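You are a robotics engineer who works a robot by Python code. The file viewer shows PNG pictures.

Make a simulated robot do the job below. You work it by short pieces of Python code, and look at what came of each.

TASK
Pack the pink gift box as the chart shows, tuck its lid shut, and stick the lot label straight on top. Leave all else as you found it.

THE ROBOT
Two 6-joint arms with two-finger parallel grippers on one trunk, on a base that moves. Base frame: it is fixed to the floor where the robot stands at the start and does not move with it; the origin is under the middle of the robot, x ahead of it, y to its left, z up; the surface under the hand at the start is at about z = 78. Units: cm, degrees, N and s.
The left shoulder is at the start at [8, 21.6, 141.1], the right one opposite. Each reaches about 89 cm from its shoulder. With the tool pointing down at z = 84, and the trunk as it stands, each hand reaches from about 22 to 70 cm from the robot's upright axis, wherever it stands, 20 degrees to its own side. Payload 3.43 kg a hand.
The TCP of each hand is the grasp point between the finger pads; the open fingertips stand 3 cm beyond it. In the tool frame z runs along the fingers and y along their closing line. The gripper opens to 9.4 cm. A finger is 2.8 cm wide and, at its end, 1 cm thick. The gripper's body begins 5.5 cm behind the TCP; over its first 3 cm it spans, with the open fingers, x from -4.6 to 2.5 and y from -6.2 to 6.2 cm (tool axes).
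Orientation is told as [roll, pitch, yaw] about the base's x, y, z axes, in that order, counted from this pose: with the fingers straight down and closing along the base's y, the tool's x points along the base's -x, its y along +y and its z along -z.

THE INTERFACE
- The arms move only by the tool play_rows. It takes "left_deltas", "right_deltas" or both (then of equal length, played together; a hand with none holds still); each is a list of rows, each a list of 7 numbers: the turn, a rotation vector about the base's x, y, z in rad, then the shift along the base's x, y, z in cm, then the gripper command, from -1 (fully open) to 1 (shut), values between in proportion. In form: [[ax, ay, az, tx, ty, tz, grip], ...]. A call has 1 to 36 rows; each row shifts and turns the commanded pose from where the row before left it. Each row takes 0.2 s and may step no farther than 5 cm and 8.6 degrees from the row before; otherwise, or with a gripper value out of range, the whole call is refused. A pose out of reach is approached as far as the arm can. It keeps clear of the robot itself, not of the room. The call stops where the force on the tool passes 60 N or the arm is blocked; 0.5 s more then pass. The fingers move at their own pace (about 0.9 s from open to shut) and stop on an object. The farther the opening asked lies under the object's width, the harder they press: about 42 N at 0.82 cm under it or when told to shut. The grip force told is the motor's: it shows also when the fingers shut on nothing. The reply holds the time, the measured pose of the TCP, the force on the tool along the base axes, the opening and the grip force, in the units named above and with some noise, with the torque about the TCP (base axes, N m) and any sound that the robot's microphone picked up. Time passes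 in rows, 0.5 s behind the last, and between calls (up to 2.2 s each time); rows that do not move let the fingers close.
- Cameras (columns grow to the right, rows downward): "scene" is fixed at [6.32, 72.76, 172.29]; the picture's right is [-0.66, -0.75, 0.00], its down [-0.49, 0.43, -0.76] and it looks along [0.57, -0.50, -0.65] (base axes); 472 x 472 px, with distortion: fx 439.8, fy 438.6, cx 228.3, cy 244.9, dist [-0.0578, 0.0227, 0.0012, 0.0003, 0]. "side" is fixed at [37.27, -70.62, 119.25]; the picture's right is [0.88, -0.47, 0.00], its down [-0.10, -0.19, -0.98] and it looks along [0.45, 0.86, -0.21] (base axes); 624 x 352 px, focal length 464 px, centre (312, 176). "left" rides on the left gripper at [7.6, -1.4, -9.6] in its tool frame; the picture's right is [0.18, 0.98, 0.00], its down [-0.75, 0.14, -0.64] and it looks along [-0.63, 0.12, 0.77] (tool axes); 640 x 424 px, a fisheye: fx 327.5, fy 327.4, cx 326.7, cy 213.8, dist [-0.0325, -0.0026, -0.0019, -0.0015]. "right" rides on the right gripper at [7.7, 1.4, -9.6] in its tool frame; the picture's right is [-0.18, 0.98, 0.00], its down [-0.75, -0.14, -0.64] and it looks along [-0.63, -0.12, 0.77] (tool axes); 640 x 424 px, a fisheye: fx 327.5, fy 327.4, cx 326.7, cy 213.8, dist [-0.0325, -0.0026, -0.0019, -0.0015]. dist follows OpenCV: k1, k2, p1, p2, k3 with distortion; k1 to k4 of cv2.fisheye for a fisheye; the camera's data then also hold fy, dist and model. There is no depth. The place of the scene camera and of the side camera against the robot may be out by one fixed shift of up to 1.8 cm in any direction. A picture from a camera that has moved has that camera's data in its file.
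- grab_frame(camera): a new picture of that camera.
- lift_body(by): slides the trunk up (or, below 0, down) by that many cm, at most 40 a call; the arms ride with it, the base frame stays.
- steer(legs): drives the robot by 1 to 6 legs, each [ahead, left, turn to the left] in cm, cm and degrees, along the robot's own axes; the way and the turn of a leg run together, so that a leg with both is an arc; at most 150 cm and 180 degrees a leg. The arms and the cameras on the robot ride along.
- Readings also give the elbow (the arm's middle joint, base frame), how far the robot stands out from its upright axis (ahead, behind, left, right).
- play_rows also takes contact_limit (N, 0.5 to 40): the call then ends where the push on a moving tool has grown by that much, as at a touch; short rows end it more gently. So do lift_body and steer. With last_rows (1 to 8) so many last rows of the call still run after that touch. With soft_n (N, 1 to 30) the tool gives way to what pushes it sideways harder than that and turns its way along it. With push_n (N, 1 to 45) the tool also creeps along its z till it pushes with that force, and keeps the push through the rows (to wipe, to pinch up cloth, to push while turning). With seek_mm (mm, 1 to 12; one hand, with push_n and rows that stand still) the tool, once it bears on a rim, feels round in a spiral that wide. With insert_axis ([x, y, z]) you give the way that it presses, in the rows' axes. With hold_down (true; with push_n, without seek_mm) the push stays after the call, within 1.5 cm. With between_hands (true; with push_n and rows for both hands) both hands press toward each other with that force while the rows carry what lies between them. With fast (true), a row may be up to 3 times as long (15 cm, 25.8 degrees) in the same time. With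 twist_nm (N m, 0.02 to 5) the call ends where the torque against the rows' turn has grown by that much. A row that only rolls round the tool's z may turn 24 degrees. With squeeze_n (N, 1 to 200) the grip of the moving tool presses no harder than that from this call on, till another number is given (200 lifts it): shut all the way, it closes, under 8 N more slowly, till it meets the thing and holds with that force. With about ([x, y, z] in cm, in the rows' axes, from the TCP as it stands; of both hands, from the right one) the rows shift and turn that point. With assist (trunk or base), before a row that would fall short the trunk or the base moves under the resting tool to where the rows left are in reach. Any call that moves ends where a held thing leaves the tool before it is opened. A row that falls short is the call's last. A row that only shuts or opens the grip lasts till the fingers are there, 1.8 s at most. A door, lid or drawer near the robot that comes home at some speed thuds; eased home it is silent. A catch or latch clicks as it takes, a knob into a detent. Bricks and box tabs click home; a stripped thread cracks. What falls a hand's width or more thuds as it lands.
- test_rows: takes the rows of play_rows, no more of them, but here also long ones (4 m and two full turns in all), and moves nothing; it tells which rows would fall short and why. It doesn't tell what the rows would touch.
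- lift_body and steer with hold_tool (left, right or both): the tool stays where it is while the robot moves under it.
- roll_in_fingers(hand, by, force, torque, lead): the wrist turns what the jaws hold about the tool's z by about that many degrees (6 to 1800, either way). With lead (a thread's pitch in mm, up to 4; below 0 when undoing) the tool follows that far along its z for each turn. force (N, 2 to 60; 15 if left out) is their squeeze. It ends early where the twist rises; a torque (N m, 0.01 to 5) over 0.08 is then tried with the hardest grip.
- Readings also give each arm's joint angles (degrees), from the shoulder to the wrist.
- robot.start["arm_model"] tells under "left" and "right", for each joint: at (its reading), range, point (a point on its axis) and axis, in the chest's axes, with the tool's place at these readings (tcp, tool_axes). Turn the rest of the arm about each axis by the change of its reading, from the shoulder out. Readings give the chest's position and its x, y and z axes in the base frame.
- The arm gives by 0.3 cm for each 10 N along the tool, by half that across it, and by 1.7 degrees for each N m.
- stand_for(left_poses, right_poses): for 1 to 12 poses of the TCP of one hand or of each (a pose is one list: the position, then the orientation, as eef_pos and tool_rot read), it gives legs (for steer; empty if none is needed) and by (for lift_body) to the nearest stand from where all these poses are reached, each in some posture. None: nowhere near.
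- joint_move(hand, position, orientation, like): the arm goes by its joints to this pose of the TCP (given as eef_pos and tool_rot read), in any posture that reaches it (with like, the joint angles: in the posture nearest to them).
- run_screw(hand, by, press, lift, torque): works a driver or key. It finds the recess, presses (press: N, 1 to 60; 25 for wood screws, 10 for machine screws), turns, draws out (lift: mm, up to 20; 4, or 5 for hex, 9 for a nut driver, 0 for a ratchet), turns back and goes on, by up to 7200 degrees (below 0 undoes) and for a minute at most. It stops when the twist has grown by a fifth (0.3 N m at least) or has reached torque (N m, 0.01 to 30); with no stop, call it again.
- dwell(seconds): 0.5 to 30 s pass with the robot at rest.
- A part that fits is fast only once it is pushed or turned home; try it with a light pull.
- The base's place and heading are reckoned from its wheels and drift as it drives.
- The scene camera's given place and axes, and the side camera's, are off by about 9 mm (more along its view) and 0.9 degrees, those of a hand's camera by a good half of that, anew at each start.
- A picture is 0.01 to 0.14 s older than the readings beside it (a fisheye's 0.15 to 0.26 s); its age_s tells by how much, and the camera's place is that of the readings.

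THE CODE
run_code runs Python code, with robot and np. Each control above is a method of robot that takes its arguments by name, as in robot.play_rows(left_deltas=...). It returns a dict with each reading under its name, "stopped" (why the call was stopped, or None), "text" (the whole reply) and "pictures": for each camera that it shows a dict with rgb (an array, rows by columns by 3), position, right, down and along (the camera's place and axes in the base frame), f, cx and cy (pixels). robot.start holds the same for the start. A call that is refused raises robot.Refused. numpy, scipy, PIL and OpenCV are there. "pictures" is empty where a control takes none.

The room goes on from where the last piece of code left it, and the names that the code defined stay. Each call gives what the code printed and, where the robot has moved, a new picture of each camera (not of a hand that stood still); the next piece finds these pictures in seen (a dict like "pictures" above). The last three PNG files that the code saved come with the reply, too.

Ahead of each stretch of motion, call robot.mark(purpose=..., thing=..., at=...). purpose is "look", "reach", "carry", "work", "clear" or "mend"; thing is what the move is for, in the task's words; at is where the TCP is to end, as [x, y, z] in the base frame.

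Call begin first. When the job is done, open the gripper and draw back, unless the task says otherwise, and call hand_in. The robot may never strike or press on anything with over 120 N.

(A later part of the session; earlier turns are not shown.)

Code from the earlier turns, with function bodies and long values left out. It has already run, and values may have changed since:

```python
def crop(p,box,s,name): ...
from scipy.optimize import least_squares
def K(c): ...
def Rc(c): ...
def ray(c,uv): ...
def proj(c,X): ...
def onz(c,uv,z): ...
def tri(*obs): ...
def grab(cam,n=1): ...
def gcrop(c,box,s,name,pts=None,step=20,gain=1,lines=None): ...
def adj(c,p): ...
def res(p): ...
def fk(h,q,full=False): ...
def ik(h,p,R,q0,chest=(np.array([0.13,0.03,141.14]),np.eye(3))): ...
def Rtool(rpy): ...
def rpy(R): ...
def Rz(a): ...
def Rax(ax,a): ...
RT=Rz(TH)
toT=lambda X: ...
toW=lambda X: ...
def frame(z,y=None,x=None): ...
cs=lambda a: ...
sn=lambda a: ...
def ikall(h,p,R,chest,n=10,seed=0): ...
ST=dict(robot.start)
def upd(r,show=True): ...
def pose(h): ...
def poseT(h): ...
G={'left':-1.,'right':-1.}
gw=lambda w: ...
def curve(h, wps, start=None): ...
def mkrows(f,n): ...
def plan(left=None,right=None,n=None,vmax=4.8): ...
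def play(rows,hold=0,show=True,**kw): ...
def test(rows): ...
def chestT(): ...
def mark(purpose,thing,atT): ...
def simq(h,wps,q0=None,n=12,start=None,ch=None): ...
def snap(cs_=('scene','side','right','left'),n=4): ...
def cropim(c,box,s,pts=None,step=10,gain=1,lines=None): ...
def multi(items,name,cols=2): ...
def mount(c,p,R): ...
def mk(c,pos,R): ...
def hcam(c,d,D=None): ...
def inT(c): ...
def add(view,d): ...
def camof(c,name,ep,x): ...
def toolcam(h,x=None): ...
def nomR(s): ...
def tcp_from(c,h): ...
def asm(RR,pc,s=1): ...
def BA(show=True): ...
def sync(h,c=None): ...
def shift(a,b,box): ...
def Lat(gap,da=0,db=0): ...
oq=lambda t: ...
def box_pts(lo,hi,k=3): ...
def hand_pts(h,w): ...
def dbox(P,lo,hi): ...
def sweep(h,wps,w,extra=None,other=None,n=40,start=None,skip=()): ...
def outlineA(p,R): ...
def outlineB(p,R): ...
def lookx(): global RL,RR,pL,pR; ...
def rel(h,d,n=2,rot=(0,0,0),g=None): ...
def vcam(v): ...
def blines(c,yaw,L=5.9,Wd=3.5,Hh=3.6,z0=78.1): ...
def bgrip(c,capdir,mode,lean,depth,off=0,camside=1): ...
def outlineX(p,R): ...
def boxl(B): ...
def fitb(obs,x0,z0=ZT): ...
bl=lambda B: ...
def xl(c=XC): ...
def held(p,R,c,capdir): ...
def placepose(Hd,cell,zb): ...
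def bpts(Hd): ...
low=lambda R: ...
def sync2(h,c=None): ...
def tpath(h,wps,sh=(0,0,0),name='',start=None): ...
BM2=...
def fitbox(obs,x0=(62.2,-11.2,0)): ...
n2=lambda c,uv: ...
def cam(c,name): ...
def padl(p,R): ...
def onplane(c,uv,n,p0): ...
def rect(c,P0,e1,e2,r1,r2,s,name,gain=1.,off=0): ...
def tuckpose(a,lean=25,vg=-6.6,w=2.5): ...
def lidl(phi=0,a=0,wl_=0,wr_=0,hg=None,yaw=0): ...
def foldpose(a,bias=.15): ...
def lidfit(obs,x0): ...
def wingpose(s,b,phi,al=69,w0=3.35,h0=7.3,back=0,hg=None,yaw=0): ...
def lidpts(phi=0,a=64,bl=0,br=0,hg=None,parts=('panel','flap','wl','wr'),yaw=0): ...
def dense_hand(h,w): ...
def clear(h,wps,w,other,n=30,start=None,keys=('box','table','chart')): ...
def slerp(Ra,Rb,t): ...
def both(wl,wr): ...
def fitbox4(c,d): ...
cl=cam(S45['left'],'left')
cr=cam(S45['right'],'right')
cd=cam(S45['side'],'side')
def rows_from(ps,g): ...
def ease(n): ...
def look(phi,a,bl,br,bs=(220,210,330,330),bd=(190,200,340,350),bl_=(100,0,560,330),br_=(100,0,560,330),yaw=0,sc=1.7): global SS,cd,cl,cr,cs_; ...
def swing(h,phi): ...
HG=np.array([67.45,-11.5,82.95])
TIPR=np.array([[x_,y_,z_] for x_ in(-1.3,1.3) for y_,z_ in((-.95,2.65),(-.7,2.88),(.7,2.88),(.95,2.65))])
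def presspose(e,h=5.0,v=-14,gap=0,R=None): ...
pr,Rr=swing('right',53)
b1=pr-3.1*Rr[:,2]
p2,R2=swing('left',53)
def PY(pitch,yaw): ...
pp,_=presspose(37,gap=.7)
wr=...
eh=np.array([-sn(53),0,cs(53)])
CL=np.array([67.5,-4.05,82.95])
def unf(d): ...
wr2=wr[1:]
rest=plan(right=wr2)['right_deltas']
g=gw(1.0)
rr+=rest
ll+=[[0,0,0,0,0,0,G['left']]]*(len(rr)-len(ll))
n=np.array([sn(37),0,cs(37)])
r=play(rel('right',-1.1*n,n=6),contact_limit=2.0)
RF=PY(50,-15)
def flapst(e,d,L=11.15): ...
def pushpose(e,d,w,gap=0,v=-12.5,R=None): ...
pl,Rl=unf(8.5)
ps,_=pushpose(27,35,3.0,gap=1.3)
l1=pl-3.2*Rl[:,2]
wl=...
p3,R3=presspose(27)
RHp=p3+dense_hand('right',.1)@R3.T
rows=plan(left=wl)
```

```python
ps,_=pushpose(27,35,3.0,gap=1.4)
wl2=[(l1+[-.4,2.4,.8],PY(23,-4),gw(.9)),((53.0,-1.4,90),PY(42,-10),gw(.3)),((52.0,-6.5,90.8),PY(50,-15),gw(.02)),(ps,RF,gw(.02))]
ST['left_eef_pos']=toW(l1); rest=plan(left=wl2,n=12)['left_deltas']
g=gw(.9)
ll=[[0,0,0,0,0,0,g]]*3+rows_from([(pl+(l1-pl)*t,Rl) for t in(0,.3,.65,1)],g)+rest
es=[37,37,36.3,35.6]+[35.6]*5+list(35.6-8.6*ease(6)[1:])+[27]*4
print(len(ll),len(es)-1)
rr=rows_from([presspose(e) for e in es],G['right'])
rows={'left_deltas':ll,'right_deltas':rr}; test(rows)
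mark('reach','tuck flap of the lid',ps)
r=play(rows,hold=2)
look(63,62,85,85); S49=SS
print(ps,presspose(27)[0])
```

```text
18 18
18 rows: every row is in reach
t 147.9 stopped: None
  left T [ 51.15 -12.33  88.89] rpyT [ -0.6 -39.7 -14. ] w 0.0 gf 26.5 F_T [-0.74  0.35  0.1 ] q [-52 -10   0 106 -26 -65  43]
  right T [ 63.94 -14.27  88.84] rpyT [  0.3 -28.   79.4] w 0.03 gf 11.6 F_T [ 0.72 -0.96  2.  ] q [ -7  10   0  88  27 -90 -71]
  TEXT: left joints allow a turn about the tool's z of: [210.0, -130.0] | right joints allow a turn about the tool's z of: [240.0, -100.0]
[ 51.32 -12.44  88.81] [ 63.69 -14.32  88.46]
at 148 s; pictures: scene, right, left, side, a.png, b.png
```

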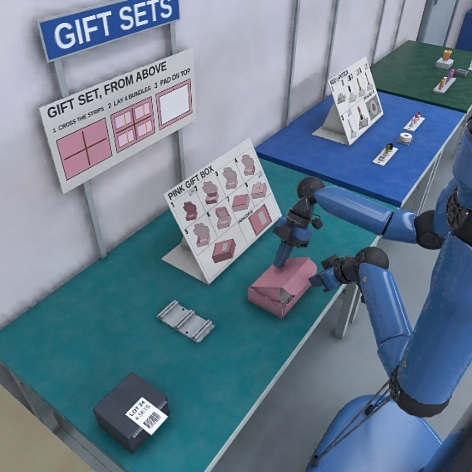

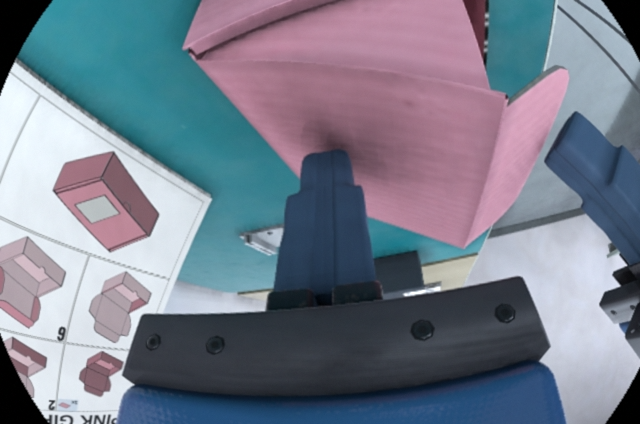

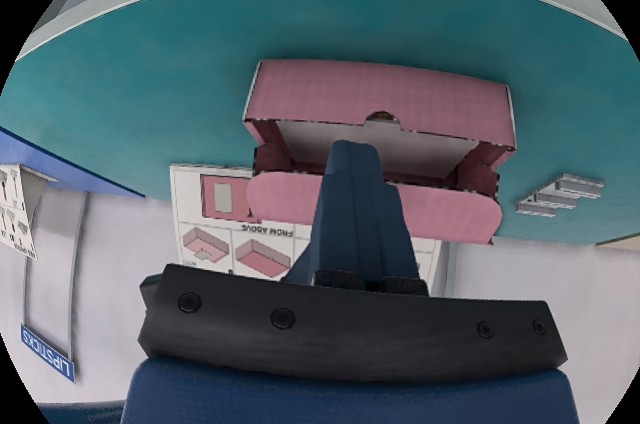

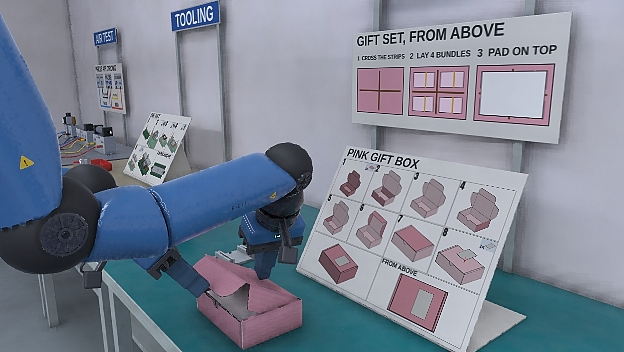

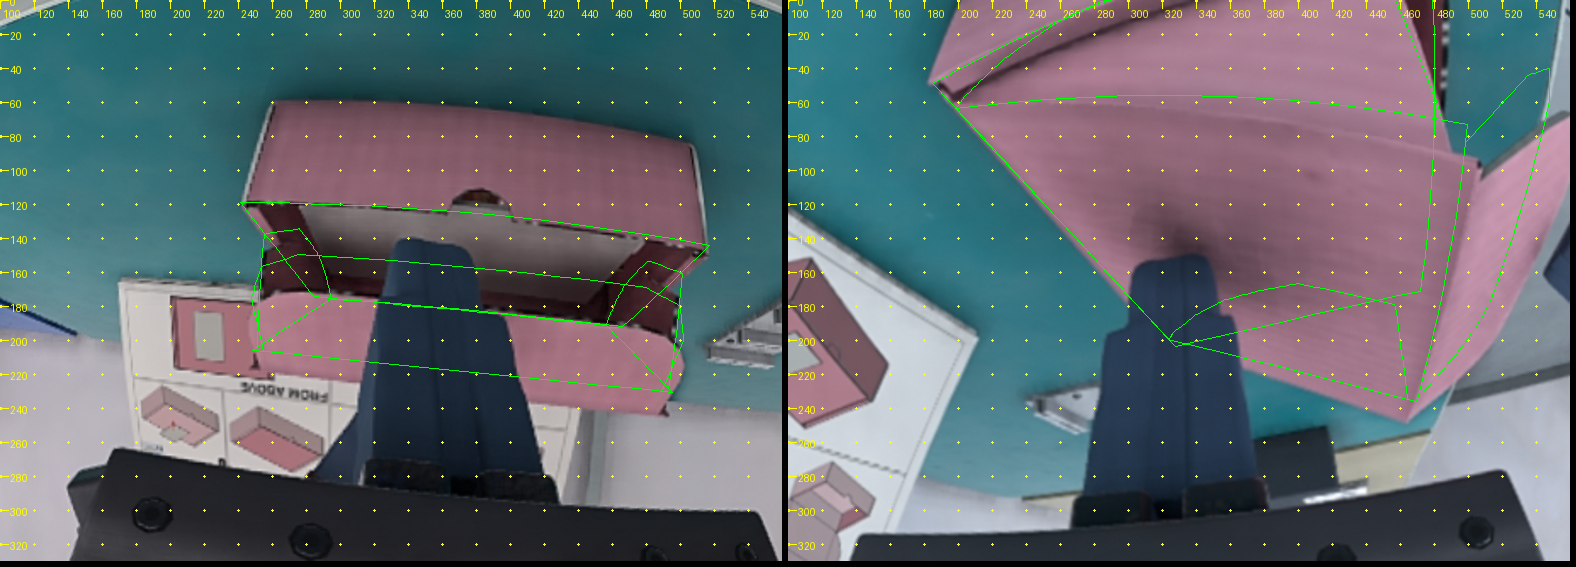

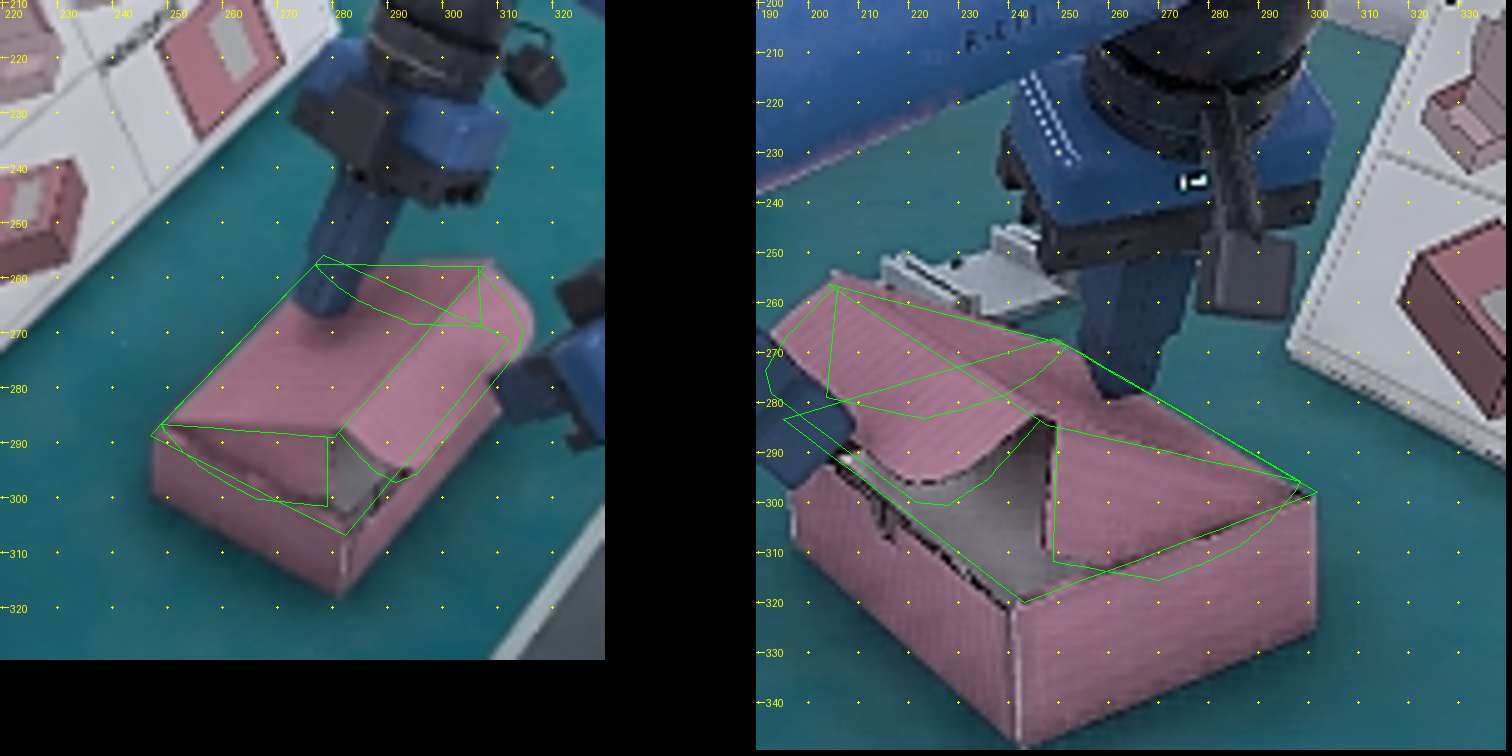

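```python
multi([(cl,(230,50,330,240),4.2,dict(gain=1.2)),(cl,(430,70,530,260),4.2,dict(gain=1.2)),(cr,(440,50,620,260),3.8,dict(gain=1.1))],'a.png',3)
def lidfit(obs,x0=(67.45,-11.5,0,30,62)):
    # x: hinge u, v, yaw, elevation, flap fold
    def pts(x):
        Y=Rz(x[2]); hg=np.array([x[0],x[1],82.95]); e=x[3]; d=x[4]-e
        ld=np.array([-cs(e),0,sn(e)]); t=np.array([-cs(d),0,-sn(d)]); v=np.array([0,1.,0]); f=lambda a:hg+Y@a
        o={'CL':f(11.15*ld+7.08*v),'CR':f(11.15*ld-7.08*v),'TL':f(11.15*ld+4.25*t+5*v),'TR':f(11.15*ld+4.25*t-5*v)}
        for k,b in BM2.items(): o[k]=f(np.array(b)-[5.73,0,82.95])
        return o
    def res(x):
        P=pts(x); r=[]
        for c,dd,w in obs:
            for k,uv in dd.items():
                if k=='T':
                    a,b=proj(c,P['TL']),proj(c,P['TR']); Q=proj(c,np.linspace(P['TL'],P['TR'],60))
                    for q in uv:
                        i=min(np.argmin(np.linalg.norm(Q-q,axis=1)),58); t=Q[i+1]-Q[i]; t/=np.linalg.norm(t); r.append(w*((q[0]-Q[i][0])*t[1]-(q[1]-Q[i][1])*t[0]))
                else: r+=list(w*(proj(c,P[k])-uv))
        return np.array(r)
    s=least_squares(res,x0,loss='soft_l1'); return s.x,np.abs(s.fun).mean()
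print(lidfit([(cl,{'FRt':(243,120),'FRb':(260,60),'FLt':(516.5,148),'FLb':(508,85),'CR':(252,218),'CL':(490,242),'T':[(290,172),(310,174),(410,185),(450,190)]},1)]))
print(lidfit([(cr,{'BRt':(182,49),'CR':(506,101),'CL':(465,247)},1),(cd,{'FRt':(241.5,321),'FRb':(242.5,349),'BRb':(301.5,324.5),'BRt':(301.5,298.5),'FLb':(197,308),'CR':(247,282.5),'CL':(205.5,254.5),'T':[(200,280),(215,293)]},2)]))
print(tri((cl,(252,218)),(cr,(506,101))),tri((cl,(490,242)),(cr,(465,247))))
for h in('left','right'): print(h,poseT(h)[0],tcp_from(S49[h],h)[0])
```

```text
(array([ 67.79, -11.64,  -1.53,  30.49,  56.84]), np.float64(1.0709445614938566))
(array([ 67.42, -11.67,  -1.1 ,  30.17,  72.03]), np.float64(1.6248843938519855))
(array([ 57.69, -18.67,  88.68]), [0.02, 0.02]) (array([58.08, -4.11, 88.65]), [0.03, 0.03])
left [ 51.15 -12.33  88.89] [ 51.25 -12.33  88.86]
right [ 63.94 -14.27  88.84] [ 63.96 -14.24  88.88]
at 148 s; pictures: none, as the robot has not moved
```

```python
HG=np.array([67.55,-11.55,82.95]); BX=dict(u0=56.1,u1=67.57,v0=-20.0,v1=-3.1,z=82.9)
p0=(ps+np.array([51.2,-12.33,88.88]))/2
pts=[(p0,RF),pushpose(27,33,3.0,gap=.9),pushpose(27,34,3.0,gap=.4)]+[pushpose(27,d,3.0) for d in(36,44,52,60,67,73,77)]
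ll=rows_from(pts,G['left'])
rr=rows_from([presspose(e) for e in[30.4,28.5,27]+[27]*7],G['right'])
mark('work','tuck flap of the lid',pts[-1][0])
r=play({'left_deltas':ll,'right_deltas':rr},hold=2,contact_limit=10)
look(63,104,85,85,yaw=-1.2,bl_=(200,0,560,260),br_=(300,0,640,260),sc=2.2); S50=SS
print(pts[-1][0])
```

```text
t 150.3 stopped: None
  left T [ 54.04 -12.52  86.37] rpyT [ -0.7 -39.7 -14. ] w 0.0 gf 26.6 F_T [-2.21  1.16  1.4 ] q [-49  -6   0  99 -24 -60  41]
  right T [ 63.9  -14.31  88.45] rpyT [  0.3 -28.   79.4] w 0.03 gf 11.8 F_T [ 1.8  -0.16  1.  ] q [ -7  10   0  87  27 -89 -72]
  TEXT: left joints allow a turn about the tool's z of: [210.0, -130.0] | right joints allow a turn about the tool's z of: [240.0, -100.0]
[ 54.01 -12.44  86.46]
at 150 s; pictures: scene, right, left, side, a.png, b.png
```

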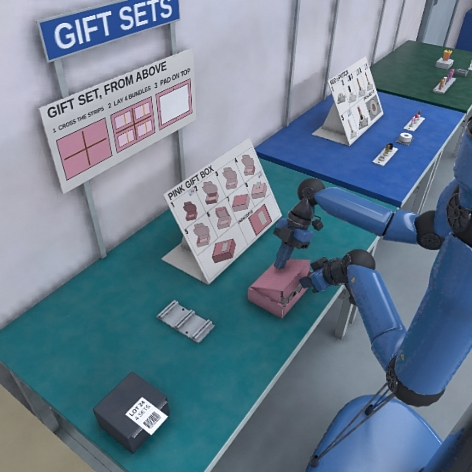

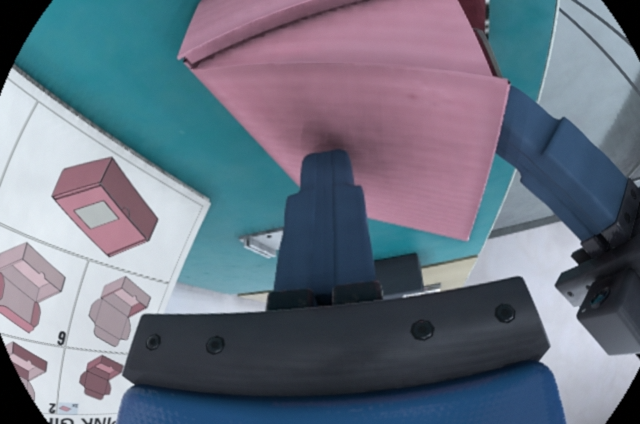

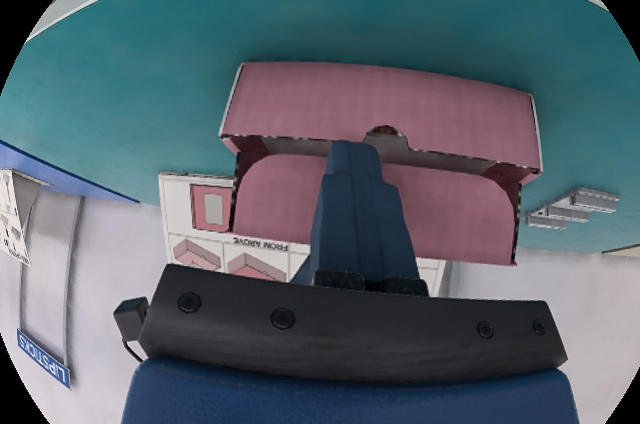

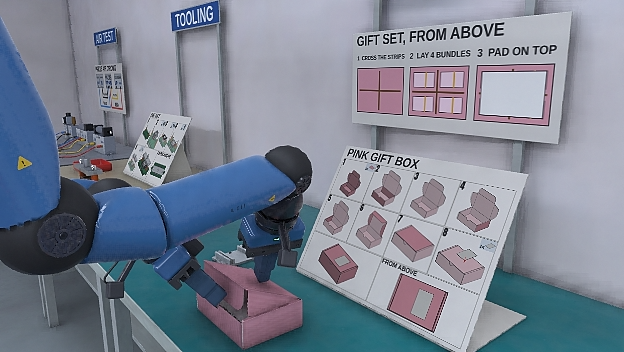

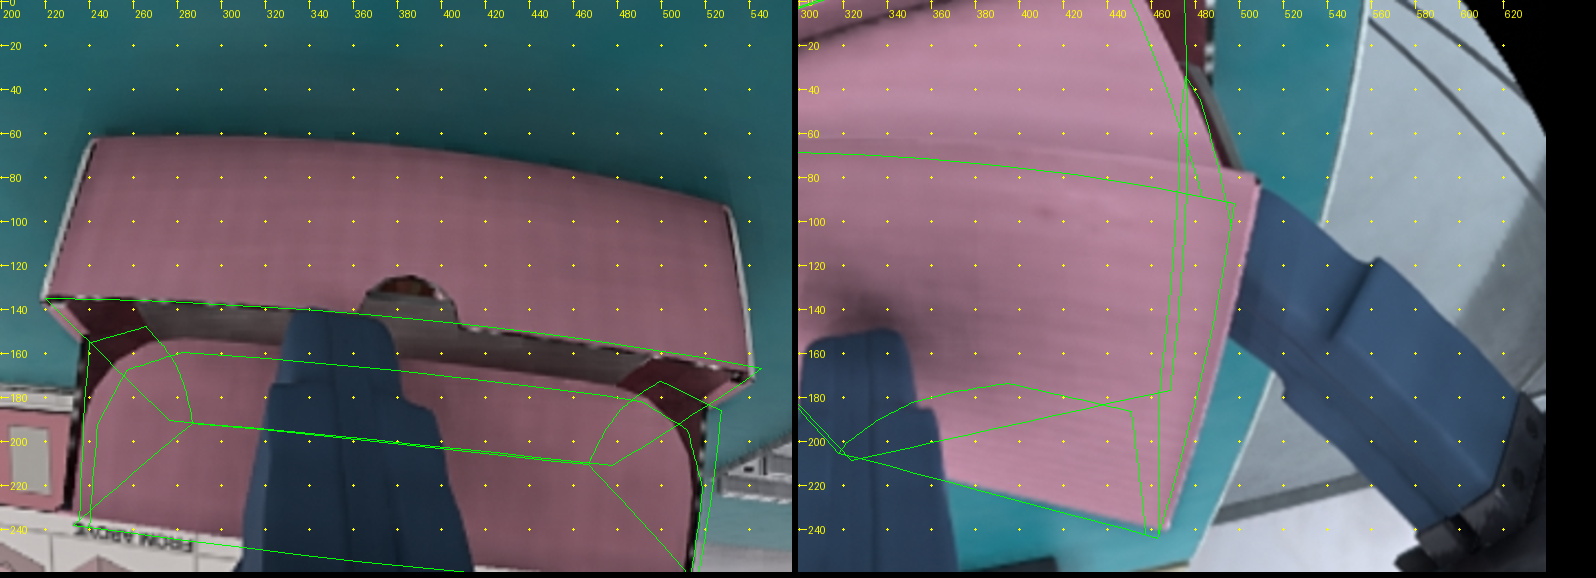

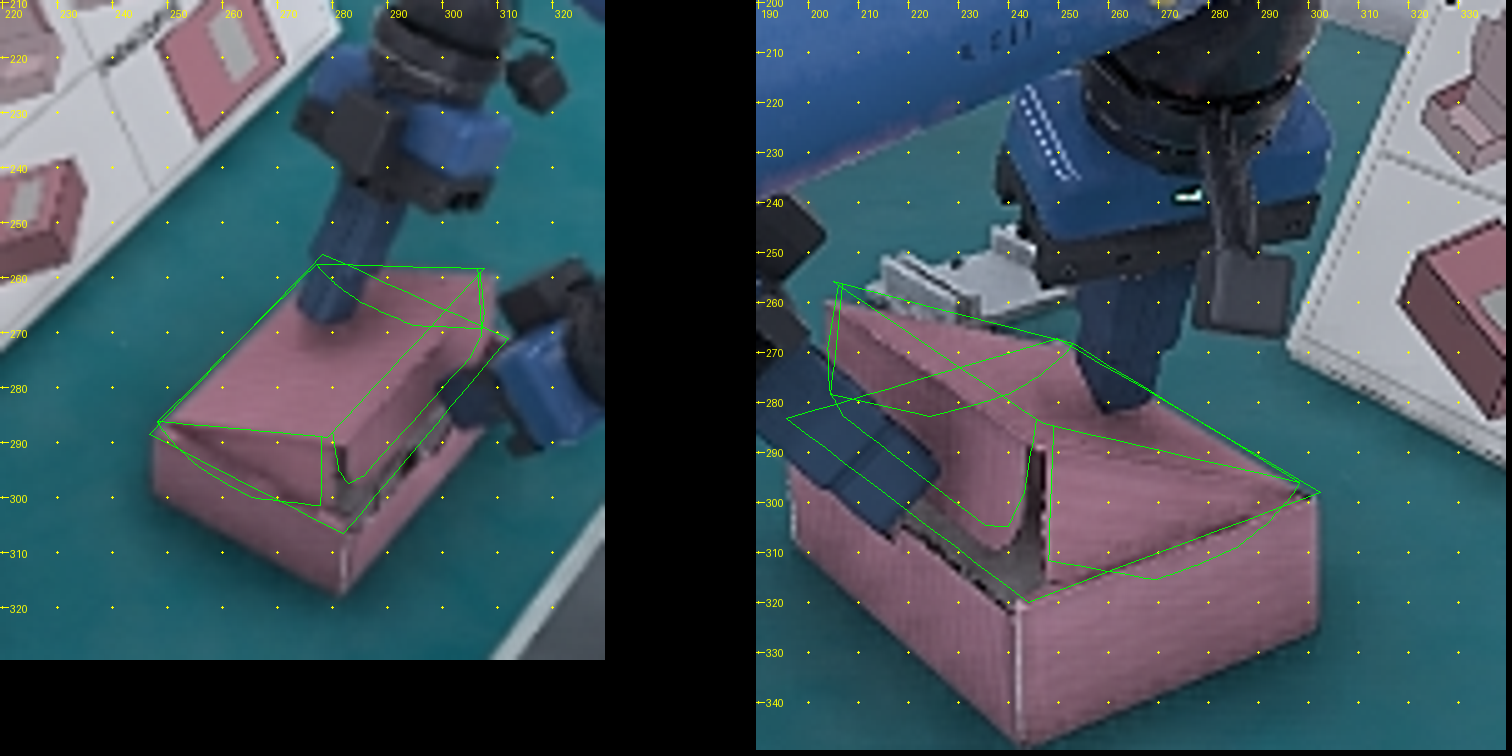

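```python
multi([(cr,(450,0,530,100),8,dict(gain=1.2)),(cd,(215,275,265,337),12.9,dict(gain=1.4))],'a.png',2)
obs=[(cl,{'FRt':(219,136),'FRb':(242,62),'FLt':(542,172),'FLb':(531,93),'CR':(233,232),'CL':(513,264),'T':[(275,154),(310,155),(400,165),(470,174)]},1),(cr,{'BRt':(177,57),'CR':(509,83),'CL':(468,240)},1)]
print(lidfit(obs,(67.5,-11.5,-1,25,100)))
print(tri((cl,(233,232)),(cr,(509,83))),tri((cl,(513,264)),(cr,(468,240))))
print('wall top in right cam',onz(cr,[(487,5),(486.5,40)],82.9))
```

```text
(array([ 67.62, -11.83,  -1.08,  24.89, 112.33]), np.float64(2.1745957884029163))
(array([ 57.06, -18.7 ,  87.65]), [0.04, 0.04]) (array([57.53, -4.38, 87.84]), [0.06, 0.06])
wall top in right cam [[ 55.59 -18.03  82.9 ]
 [ 55.62 -16.14  82.9 ]]
at 150 s; pictures: a.png
```

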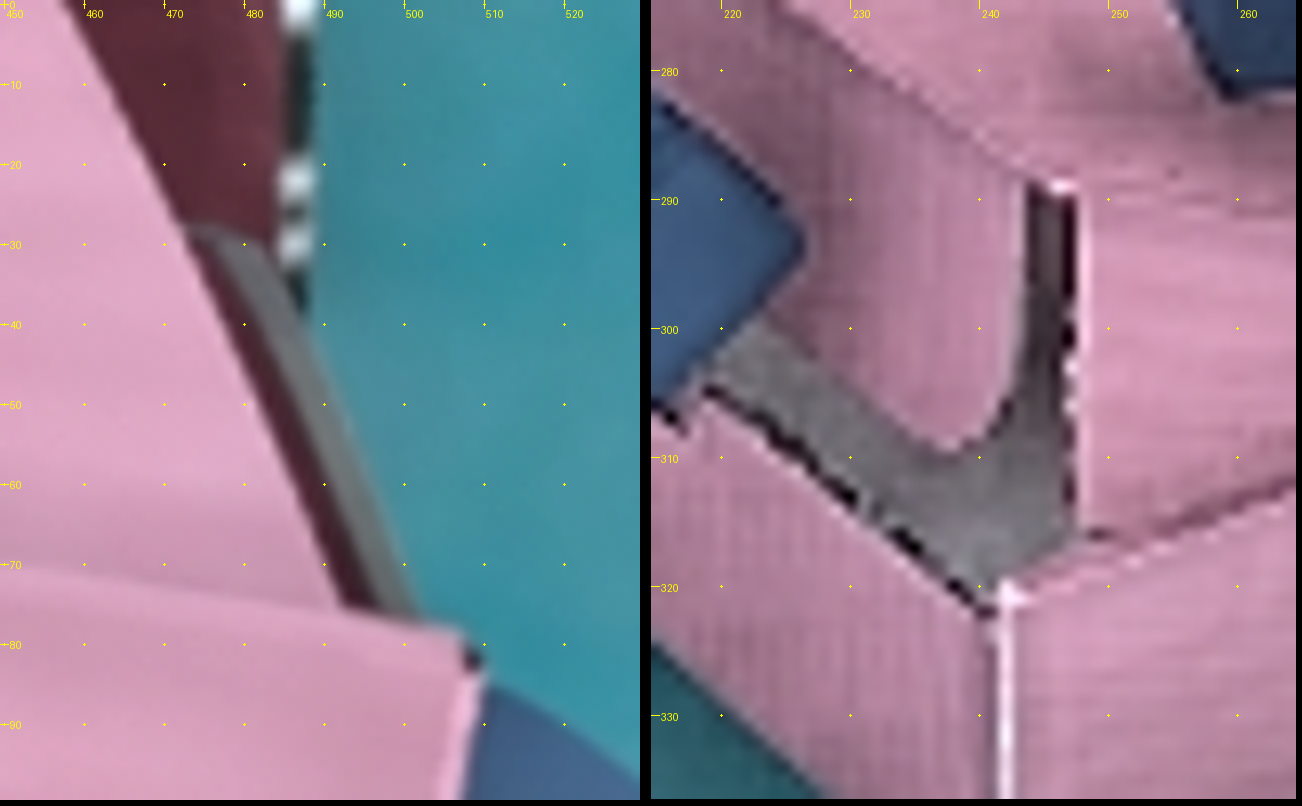

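```python
print(cr['position'])
for v in(-17,-17.5,-18): print(v,onplane(cr,[(481,30)],(0,1,0),(0,v,0)))
print('flap lowest corner',tri((cr,(479,29)),(cd,(238,309))),tri((cr,(479,29)),(cl,(262,157))))
print('wall corner',tri((cl,(219,136)),(cd,(241.5,321.5))))
print('tip edge by left cam at z',[ (z,onz(cl,[(275,154),(400,165),(470,174)],z).round(2).tolist()) for z in(83.3,83.5,83.7)])
print('wall top by left cam',onz(cl,[(270,137),(440,153),(500,164)],82.9))
```

```text
[ 60.37 -25.49  93.2 ]
-17 [[ 56.02 -17.    83.19]]
-17.5 [[ 56.27 -17.5   83.78]]
-18 [[ 56.53 -18.    84.37]]
flap lowest corner (array([ 56.4 , -17.64,  83.74]), [0.09, 0.09]) (array([ 56.4 , -17.59,  83.87]), [0.04, 0.04])
wall corner (array([ 55.76, -19.95,  82.92]), [0.17, 0.17])
tip edge by left cam at z [(83.3, [[57.5, -17.27, 83.3], [57.64, -10.77, 83.3], [57.74, -6.99, 83.3]]), (83.5, [[56.95, -17.09, 83.5], [57.08, -10.81, 83.5], [57.18, -7.17, 83.5]]), (83.7, [[56.4, -16.9, 83.7], [56.53, -10.85, 83.7], [56.62, -7.34, 83.7]])]
wall top by left cam [[ 56.17 -17.24  82.9 ]
 [ 56.41  -8.95  82.9 ]
 [ 56.73  -5.62  82.9 ]]
at 150 s; pictures: none, as the robot has not moved
```

```python
p,R=tcp_from(S50['left'],'left'); print(p)
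def tipl(p,R,w=0):
    o=w/2+1.05
    return [[p+R@np.array(k) for k in[(-1.35,s*o,.5),(-1.35,s*o,2.9),(1.35,s*o,2.9),(1.35,s*o,.5)]] for s in(-1,1)]
print(np.round(tipl(p,R),2))
wall=[[(56.0,-20,82.9),(56.3,-3.1,82.9)]]
multi([(cd,(195,270,255,330),12,dict(gain=1.4,lines=tipl(p,R)+wall,pts=[(56.13,-13,82.9),(56.13,-14,82.9)])),(cr,(480,60,600,180),6,dict(gain=1.2,lines=tipl(p,R)+wall))],'a.png',2)
```

```text
[ 54.03 -12.74  86.55]
[[[ 55.09 -14.09  87.04]
  [ 56.57 -14.48  85.19]
  [ 54.55 -13.99  83.47]
  [ 53.07 -13.59  85.31]]

 [[ 55.61 -12.05  87.02]
  [ 57.09 -12.45  85.17]
  [ 55.07 -11.95  83.45]
  [ 53.59 -11.56  85.29]]]
at 150 s; pictures: a.png
```

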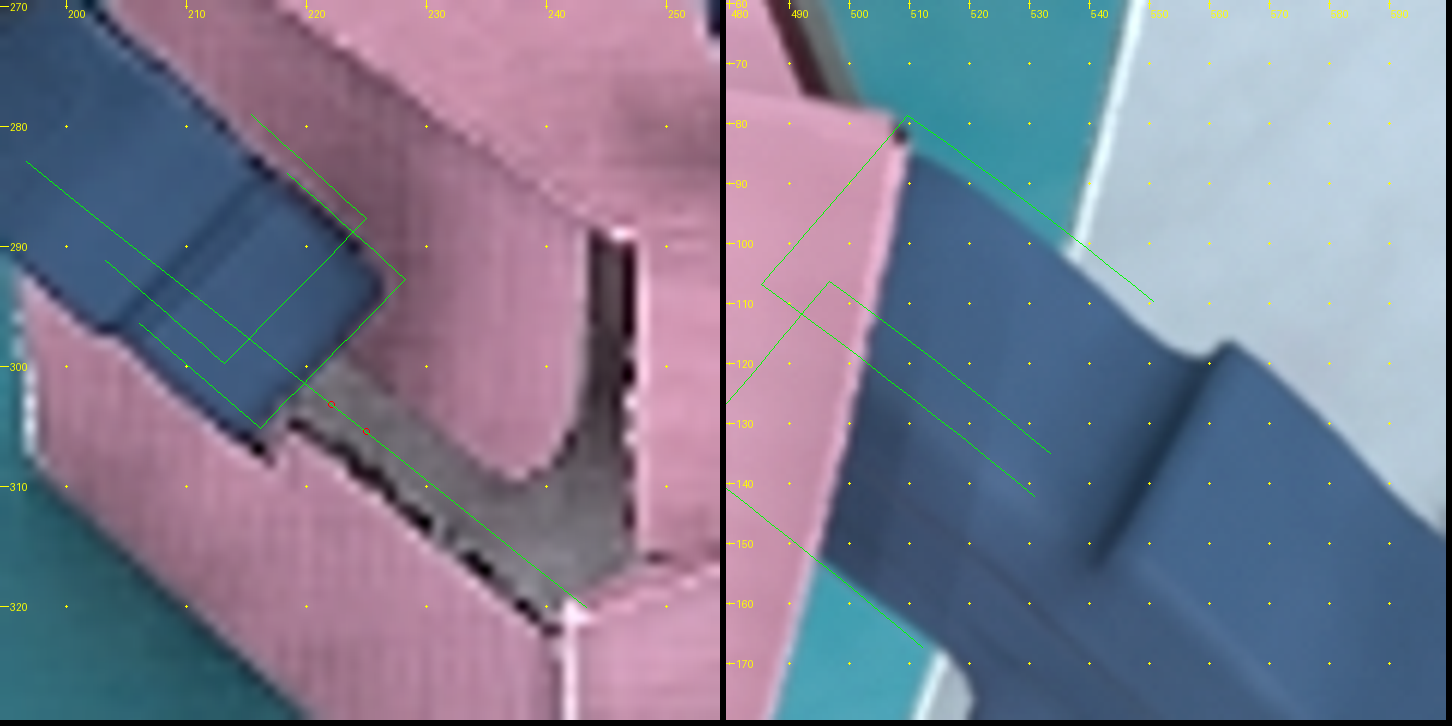

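```python
n=5
ll=rel('left',(-.08,0,-.6),n=n)['left_deltas']
rr=rows_from([presspose(e) for e in np.linspace(26.5,15.5,n+1)],G['right'])
mark('work','tuck flap of the lid',poseT('left')[0]+[-.08,0,-.6])
r=play({'left_deltas':ll,'right_deltas':rr},hold=2,contact_limit=14)
HG=np.array([67.35,-11.6,82.95]); BX=dict(u0=55.9,u1=67.37,v0=-20.05,v1=-3.15,z=82.9)
look(73,104,85,85,yaw=-1.2,bl_=(200,0,560,260),br_=(300,0,640,260),sc=2.2); S51=SS
```

```text
t 151.9 stopped: None
  left T [ 54.1  -12.5   85.59] rpyT [ -0.9 -39.5 -13.9] w 0.0 gf 25.8 F_T [-2.92 -0.84 -2.3 ] q [-48  -6   0  97 -24 -59  41]
  right T [ 63.56 -14.36  87.81] rpyT [ -0.2 -28.3  80.1] w 0.03 gf 12.2 F_T [2.73 1.9  6.5 ] q [ -7   9   0  87  27 -88 -72]
  TEXT: left joints allow a turn about the tool's z of: [210.0, -130.0] | right joints allow a turn about the tool's z of: [240.0, -100.0]
at 152 s; pictures: scene, right, left, side, a.png, b.png
```

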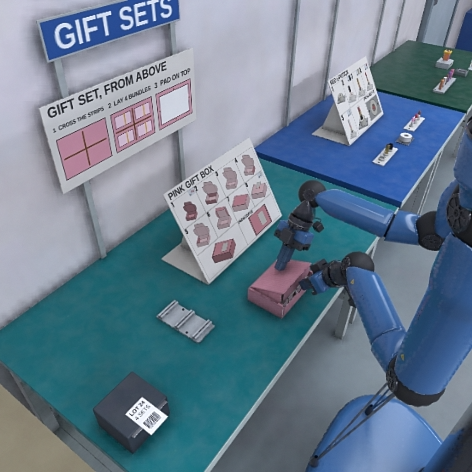

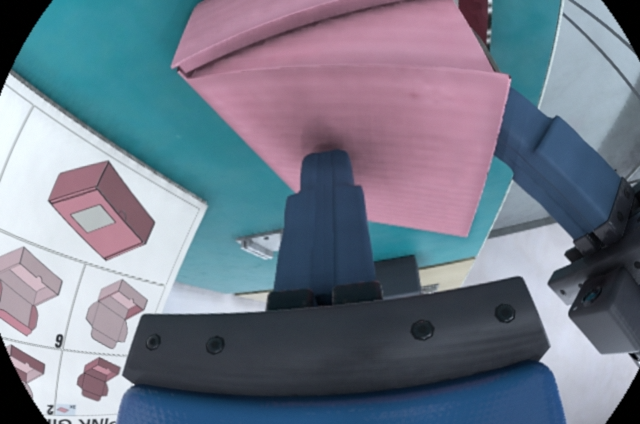

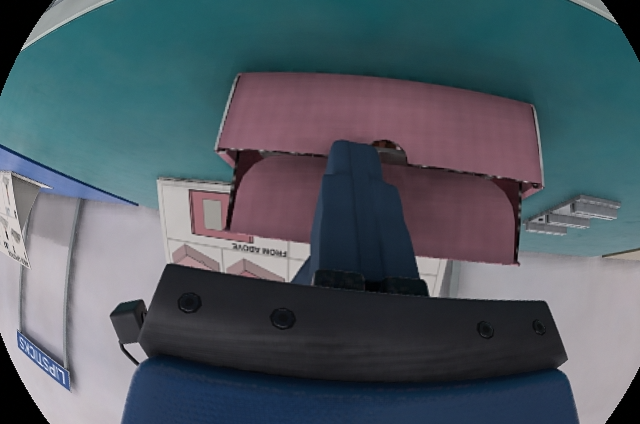

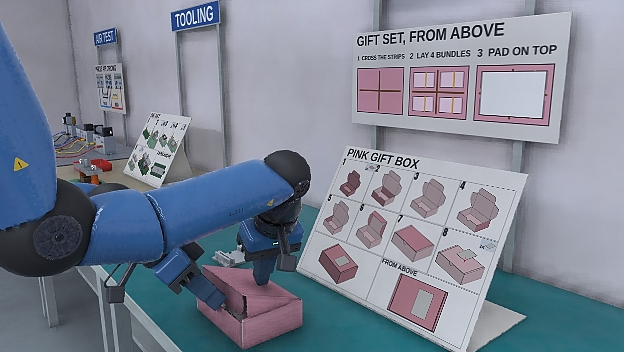

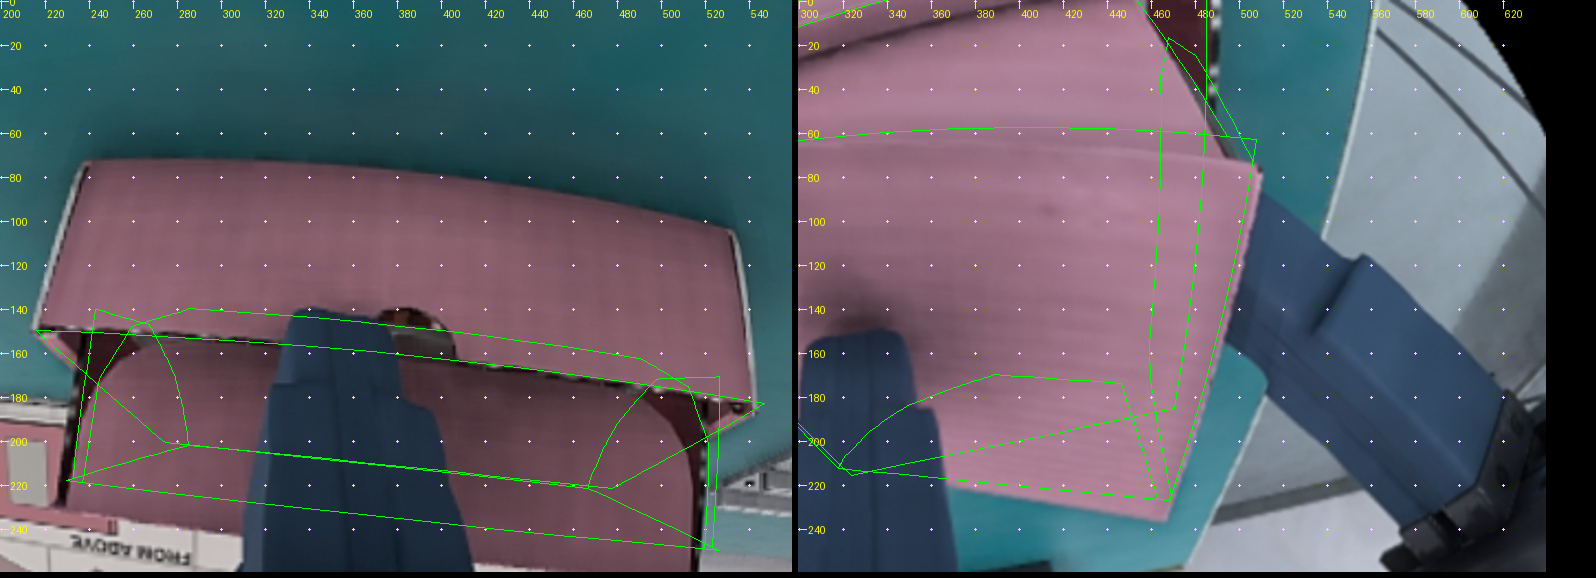

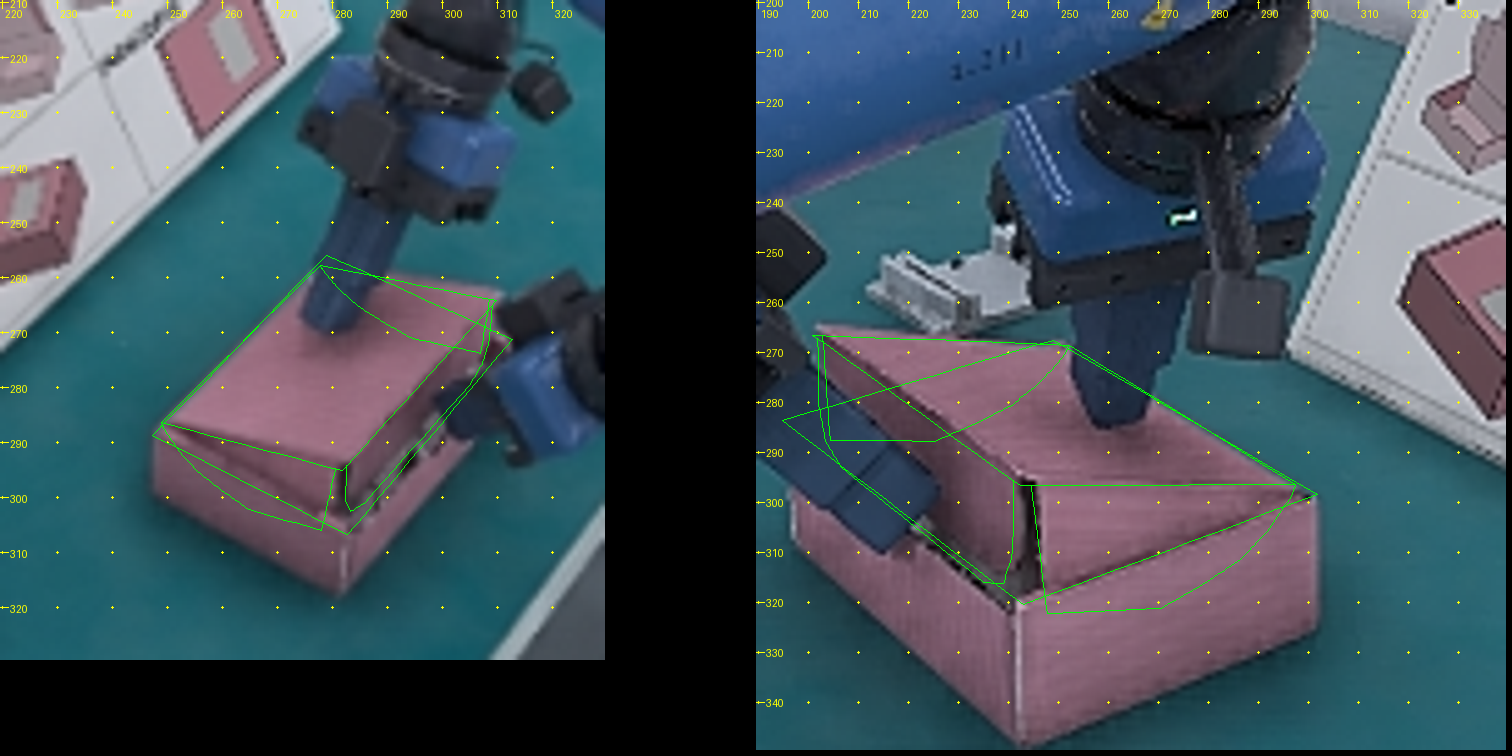

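```python
n=4
ll=rel('left',(-.25,0,-.2),n=n)['left_deltas']
rr=rel('right',(-.12,0,-.5),n=n)['right_deltas']
r=play({'left_deltas':ll,'right_deltas':rr},hold=2,contact_limit=14)
look(75,100,85,85,yaw=-1.2,bl_=(200,0,560,260),br_=(300,0,640,260),sc=2.2); S52=SS
```

```text
t 153.3 stopped: None
  left T [ 53.84 -12.55  85.58] rpyT [ -0.7 -39.8 -13.9] w 0.0 gf 26.5 F_T [-2.55 -1.02  0.  ] q [-49  -7   0  97 -25 -59  42]
  right T [ 63.54 -14.34  87.65] rpyT [ -0.4 -28.4  80.2] w 0.03 gf 12.1 F_T [ 4.2   0.58 10.2 ] q [ -7   9   0  87  27 -87 -73]
  TEXT: left joints allow a turn about the tool's z of: [210.0, -130.0] | right joints allow a turn about the tool's z of: [240.0, -100.0]
at 153 s; pictures: scene, left, side, a.png, b.png
```

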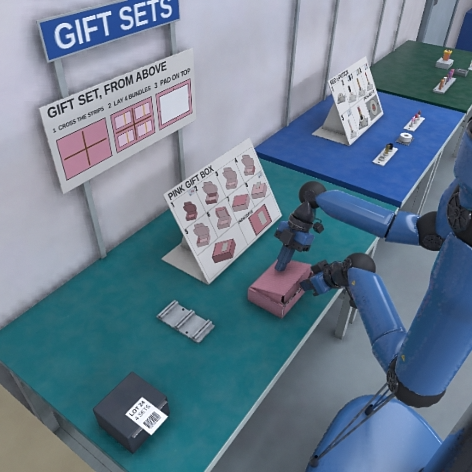

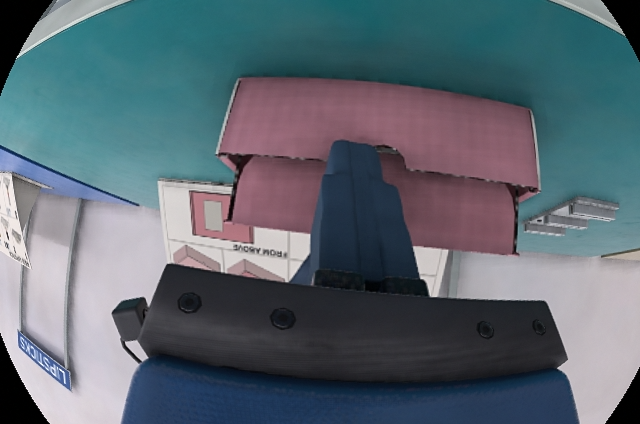

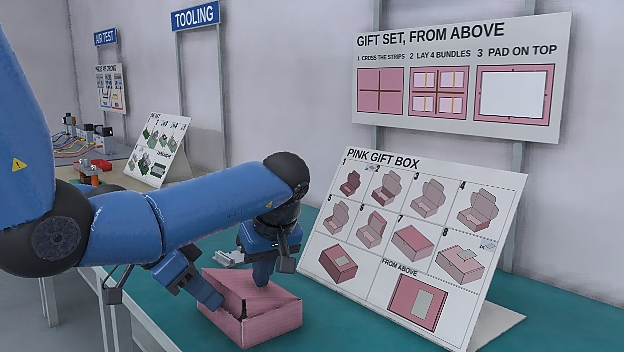

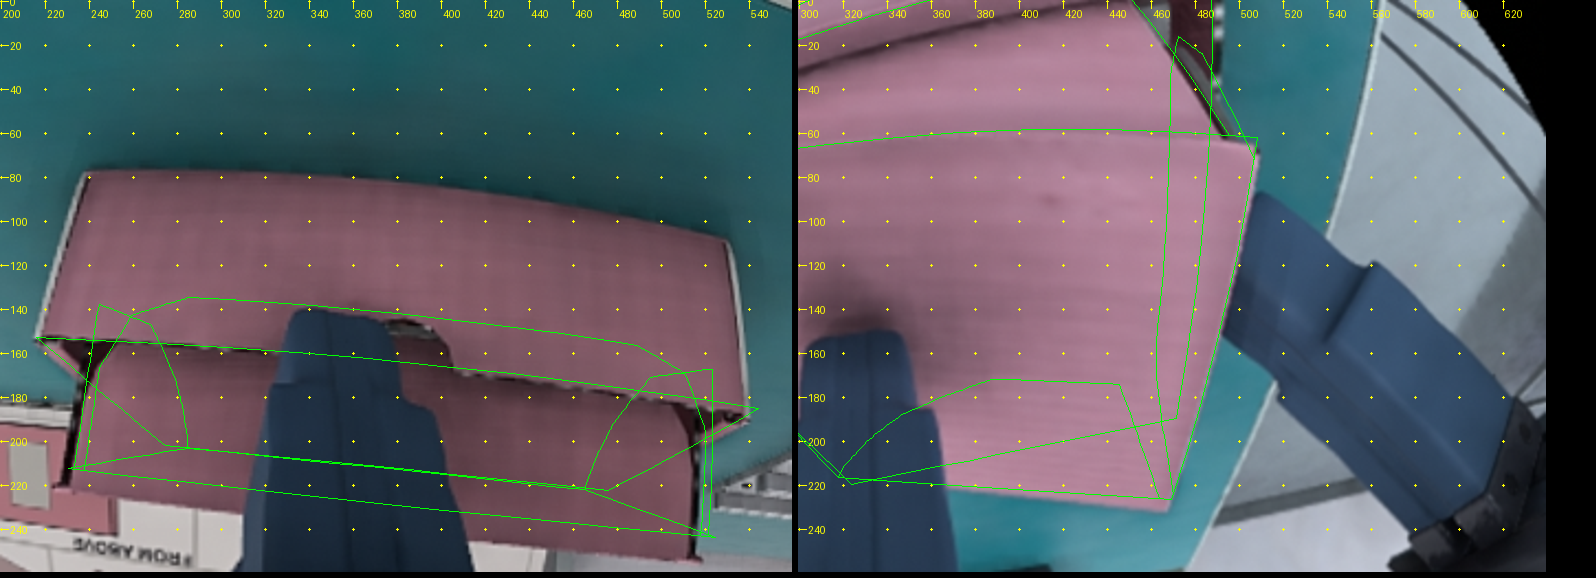

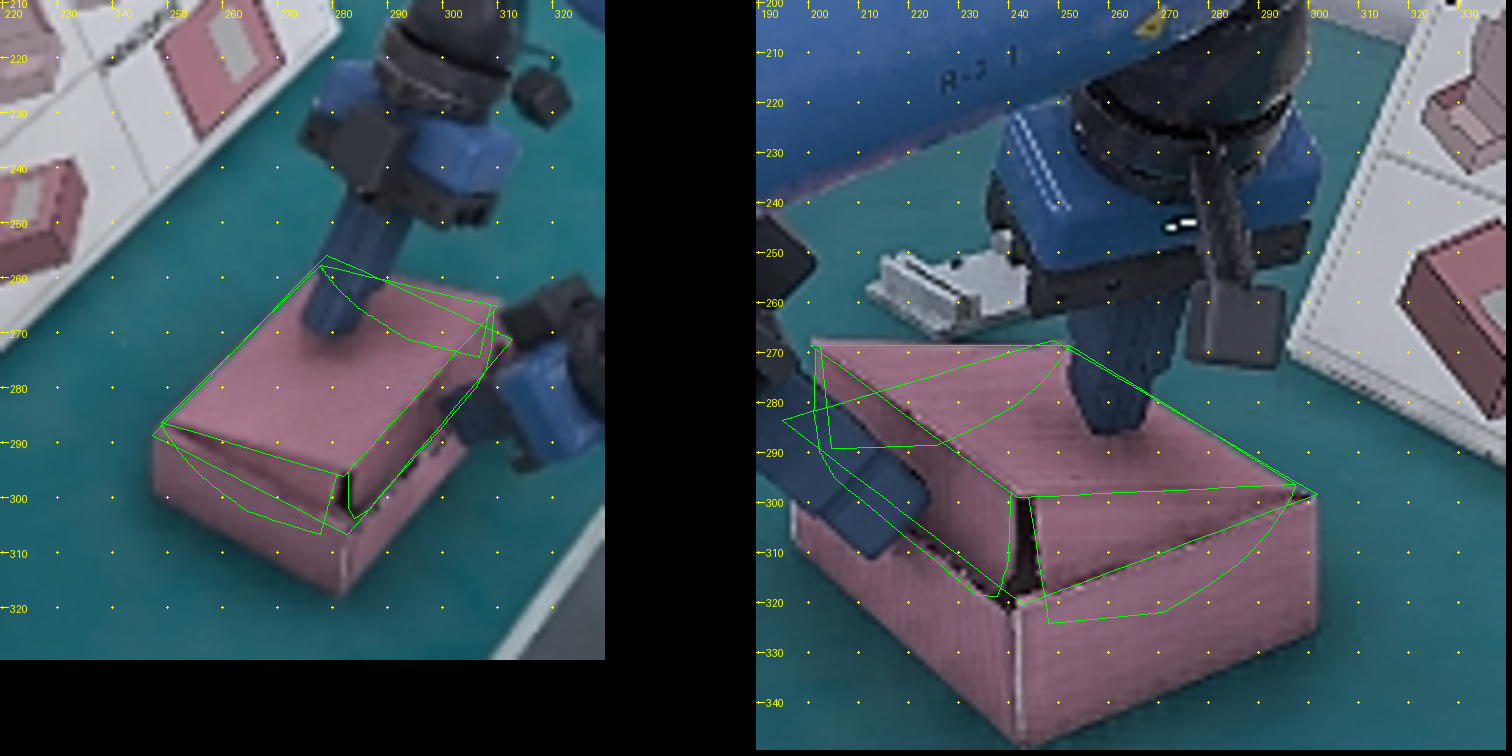

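```python
c=grab('left',8); cl=cam(c,'left'); rd=c['rd']; print(rd.get('left_wrist_force'),rd.get('right_wrist_force'),rd.get('right_ft_torque'),rd.get('left_ft_torque'))
multi([(cl,(355,130,425,185),10,dict(gain=2)),(cam(S51['left'],'left'),(355,125,425,180),10,dict(gain=2)),(cam(S50['left'],'left'),(355,115,425,170),10,dict(gain=2)),(cd,(200,290,260,337),11.5,dict(gain=1.5))],'a.png',2)
print(tri((cl,(230,221)),(cr,(509,69))),tri((cl,(514,254)),(cr,(467,232))))
Fs=[];Ts=[]
for i in range(6):
    rd=robot.grab_frame(camera='side')
    if 'left_wrist_force' in rd: Fs.append(np.r_[toT(rd['left_wrist_force']),toT(rd['right_wrist_force'])])
print(np.round(Fs,1))
```

```text
None None None None
(array([ 56.7 , -18.94,  86.19]), [0.04, 0.04]) (array([57.15, -4.35, 86.32]), [0.02, 0.02])
[]
at 153 s; pictures: a.png
```

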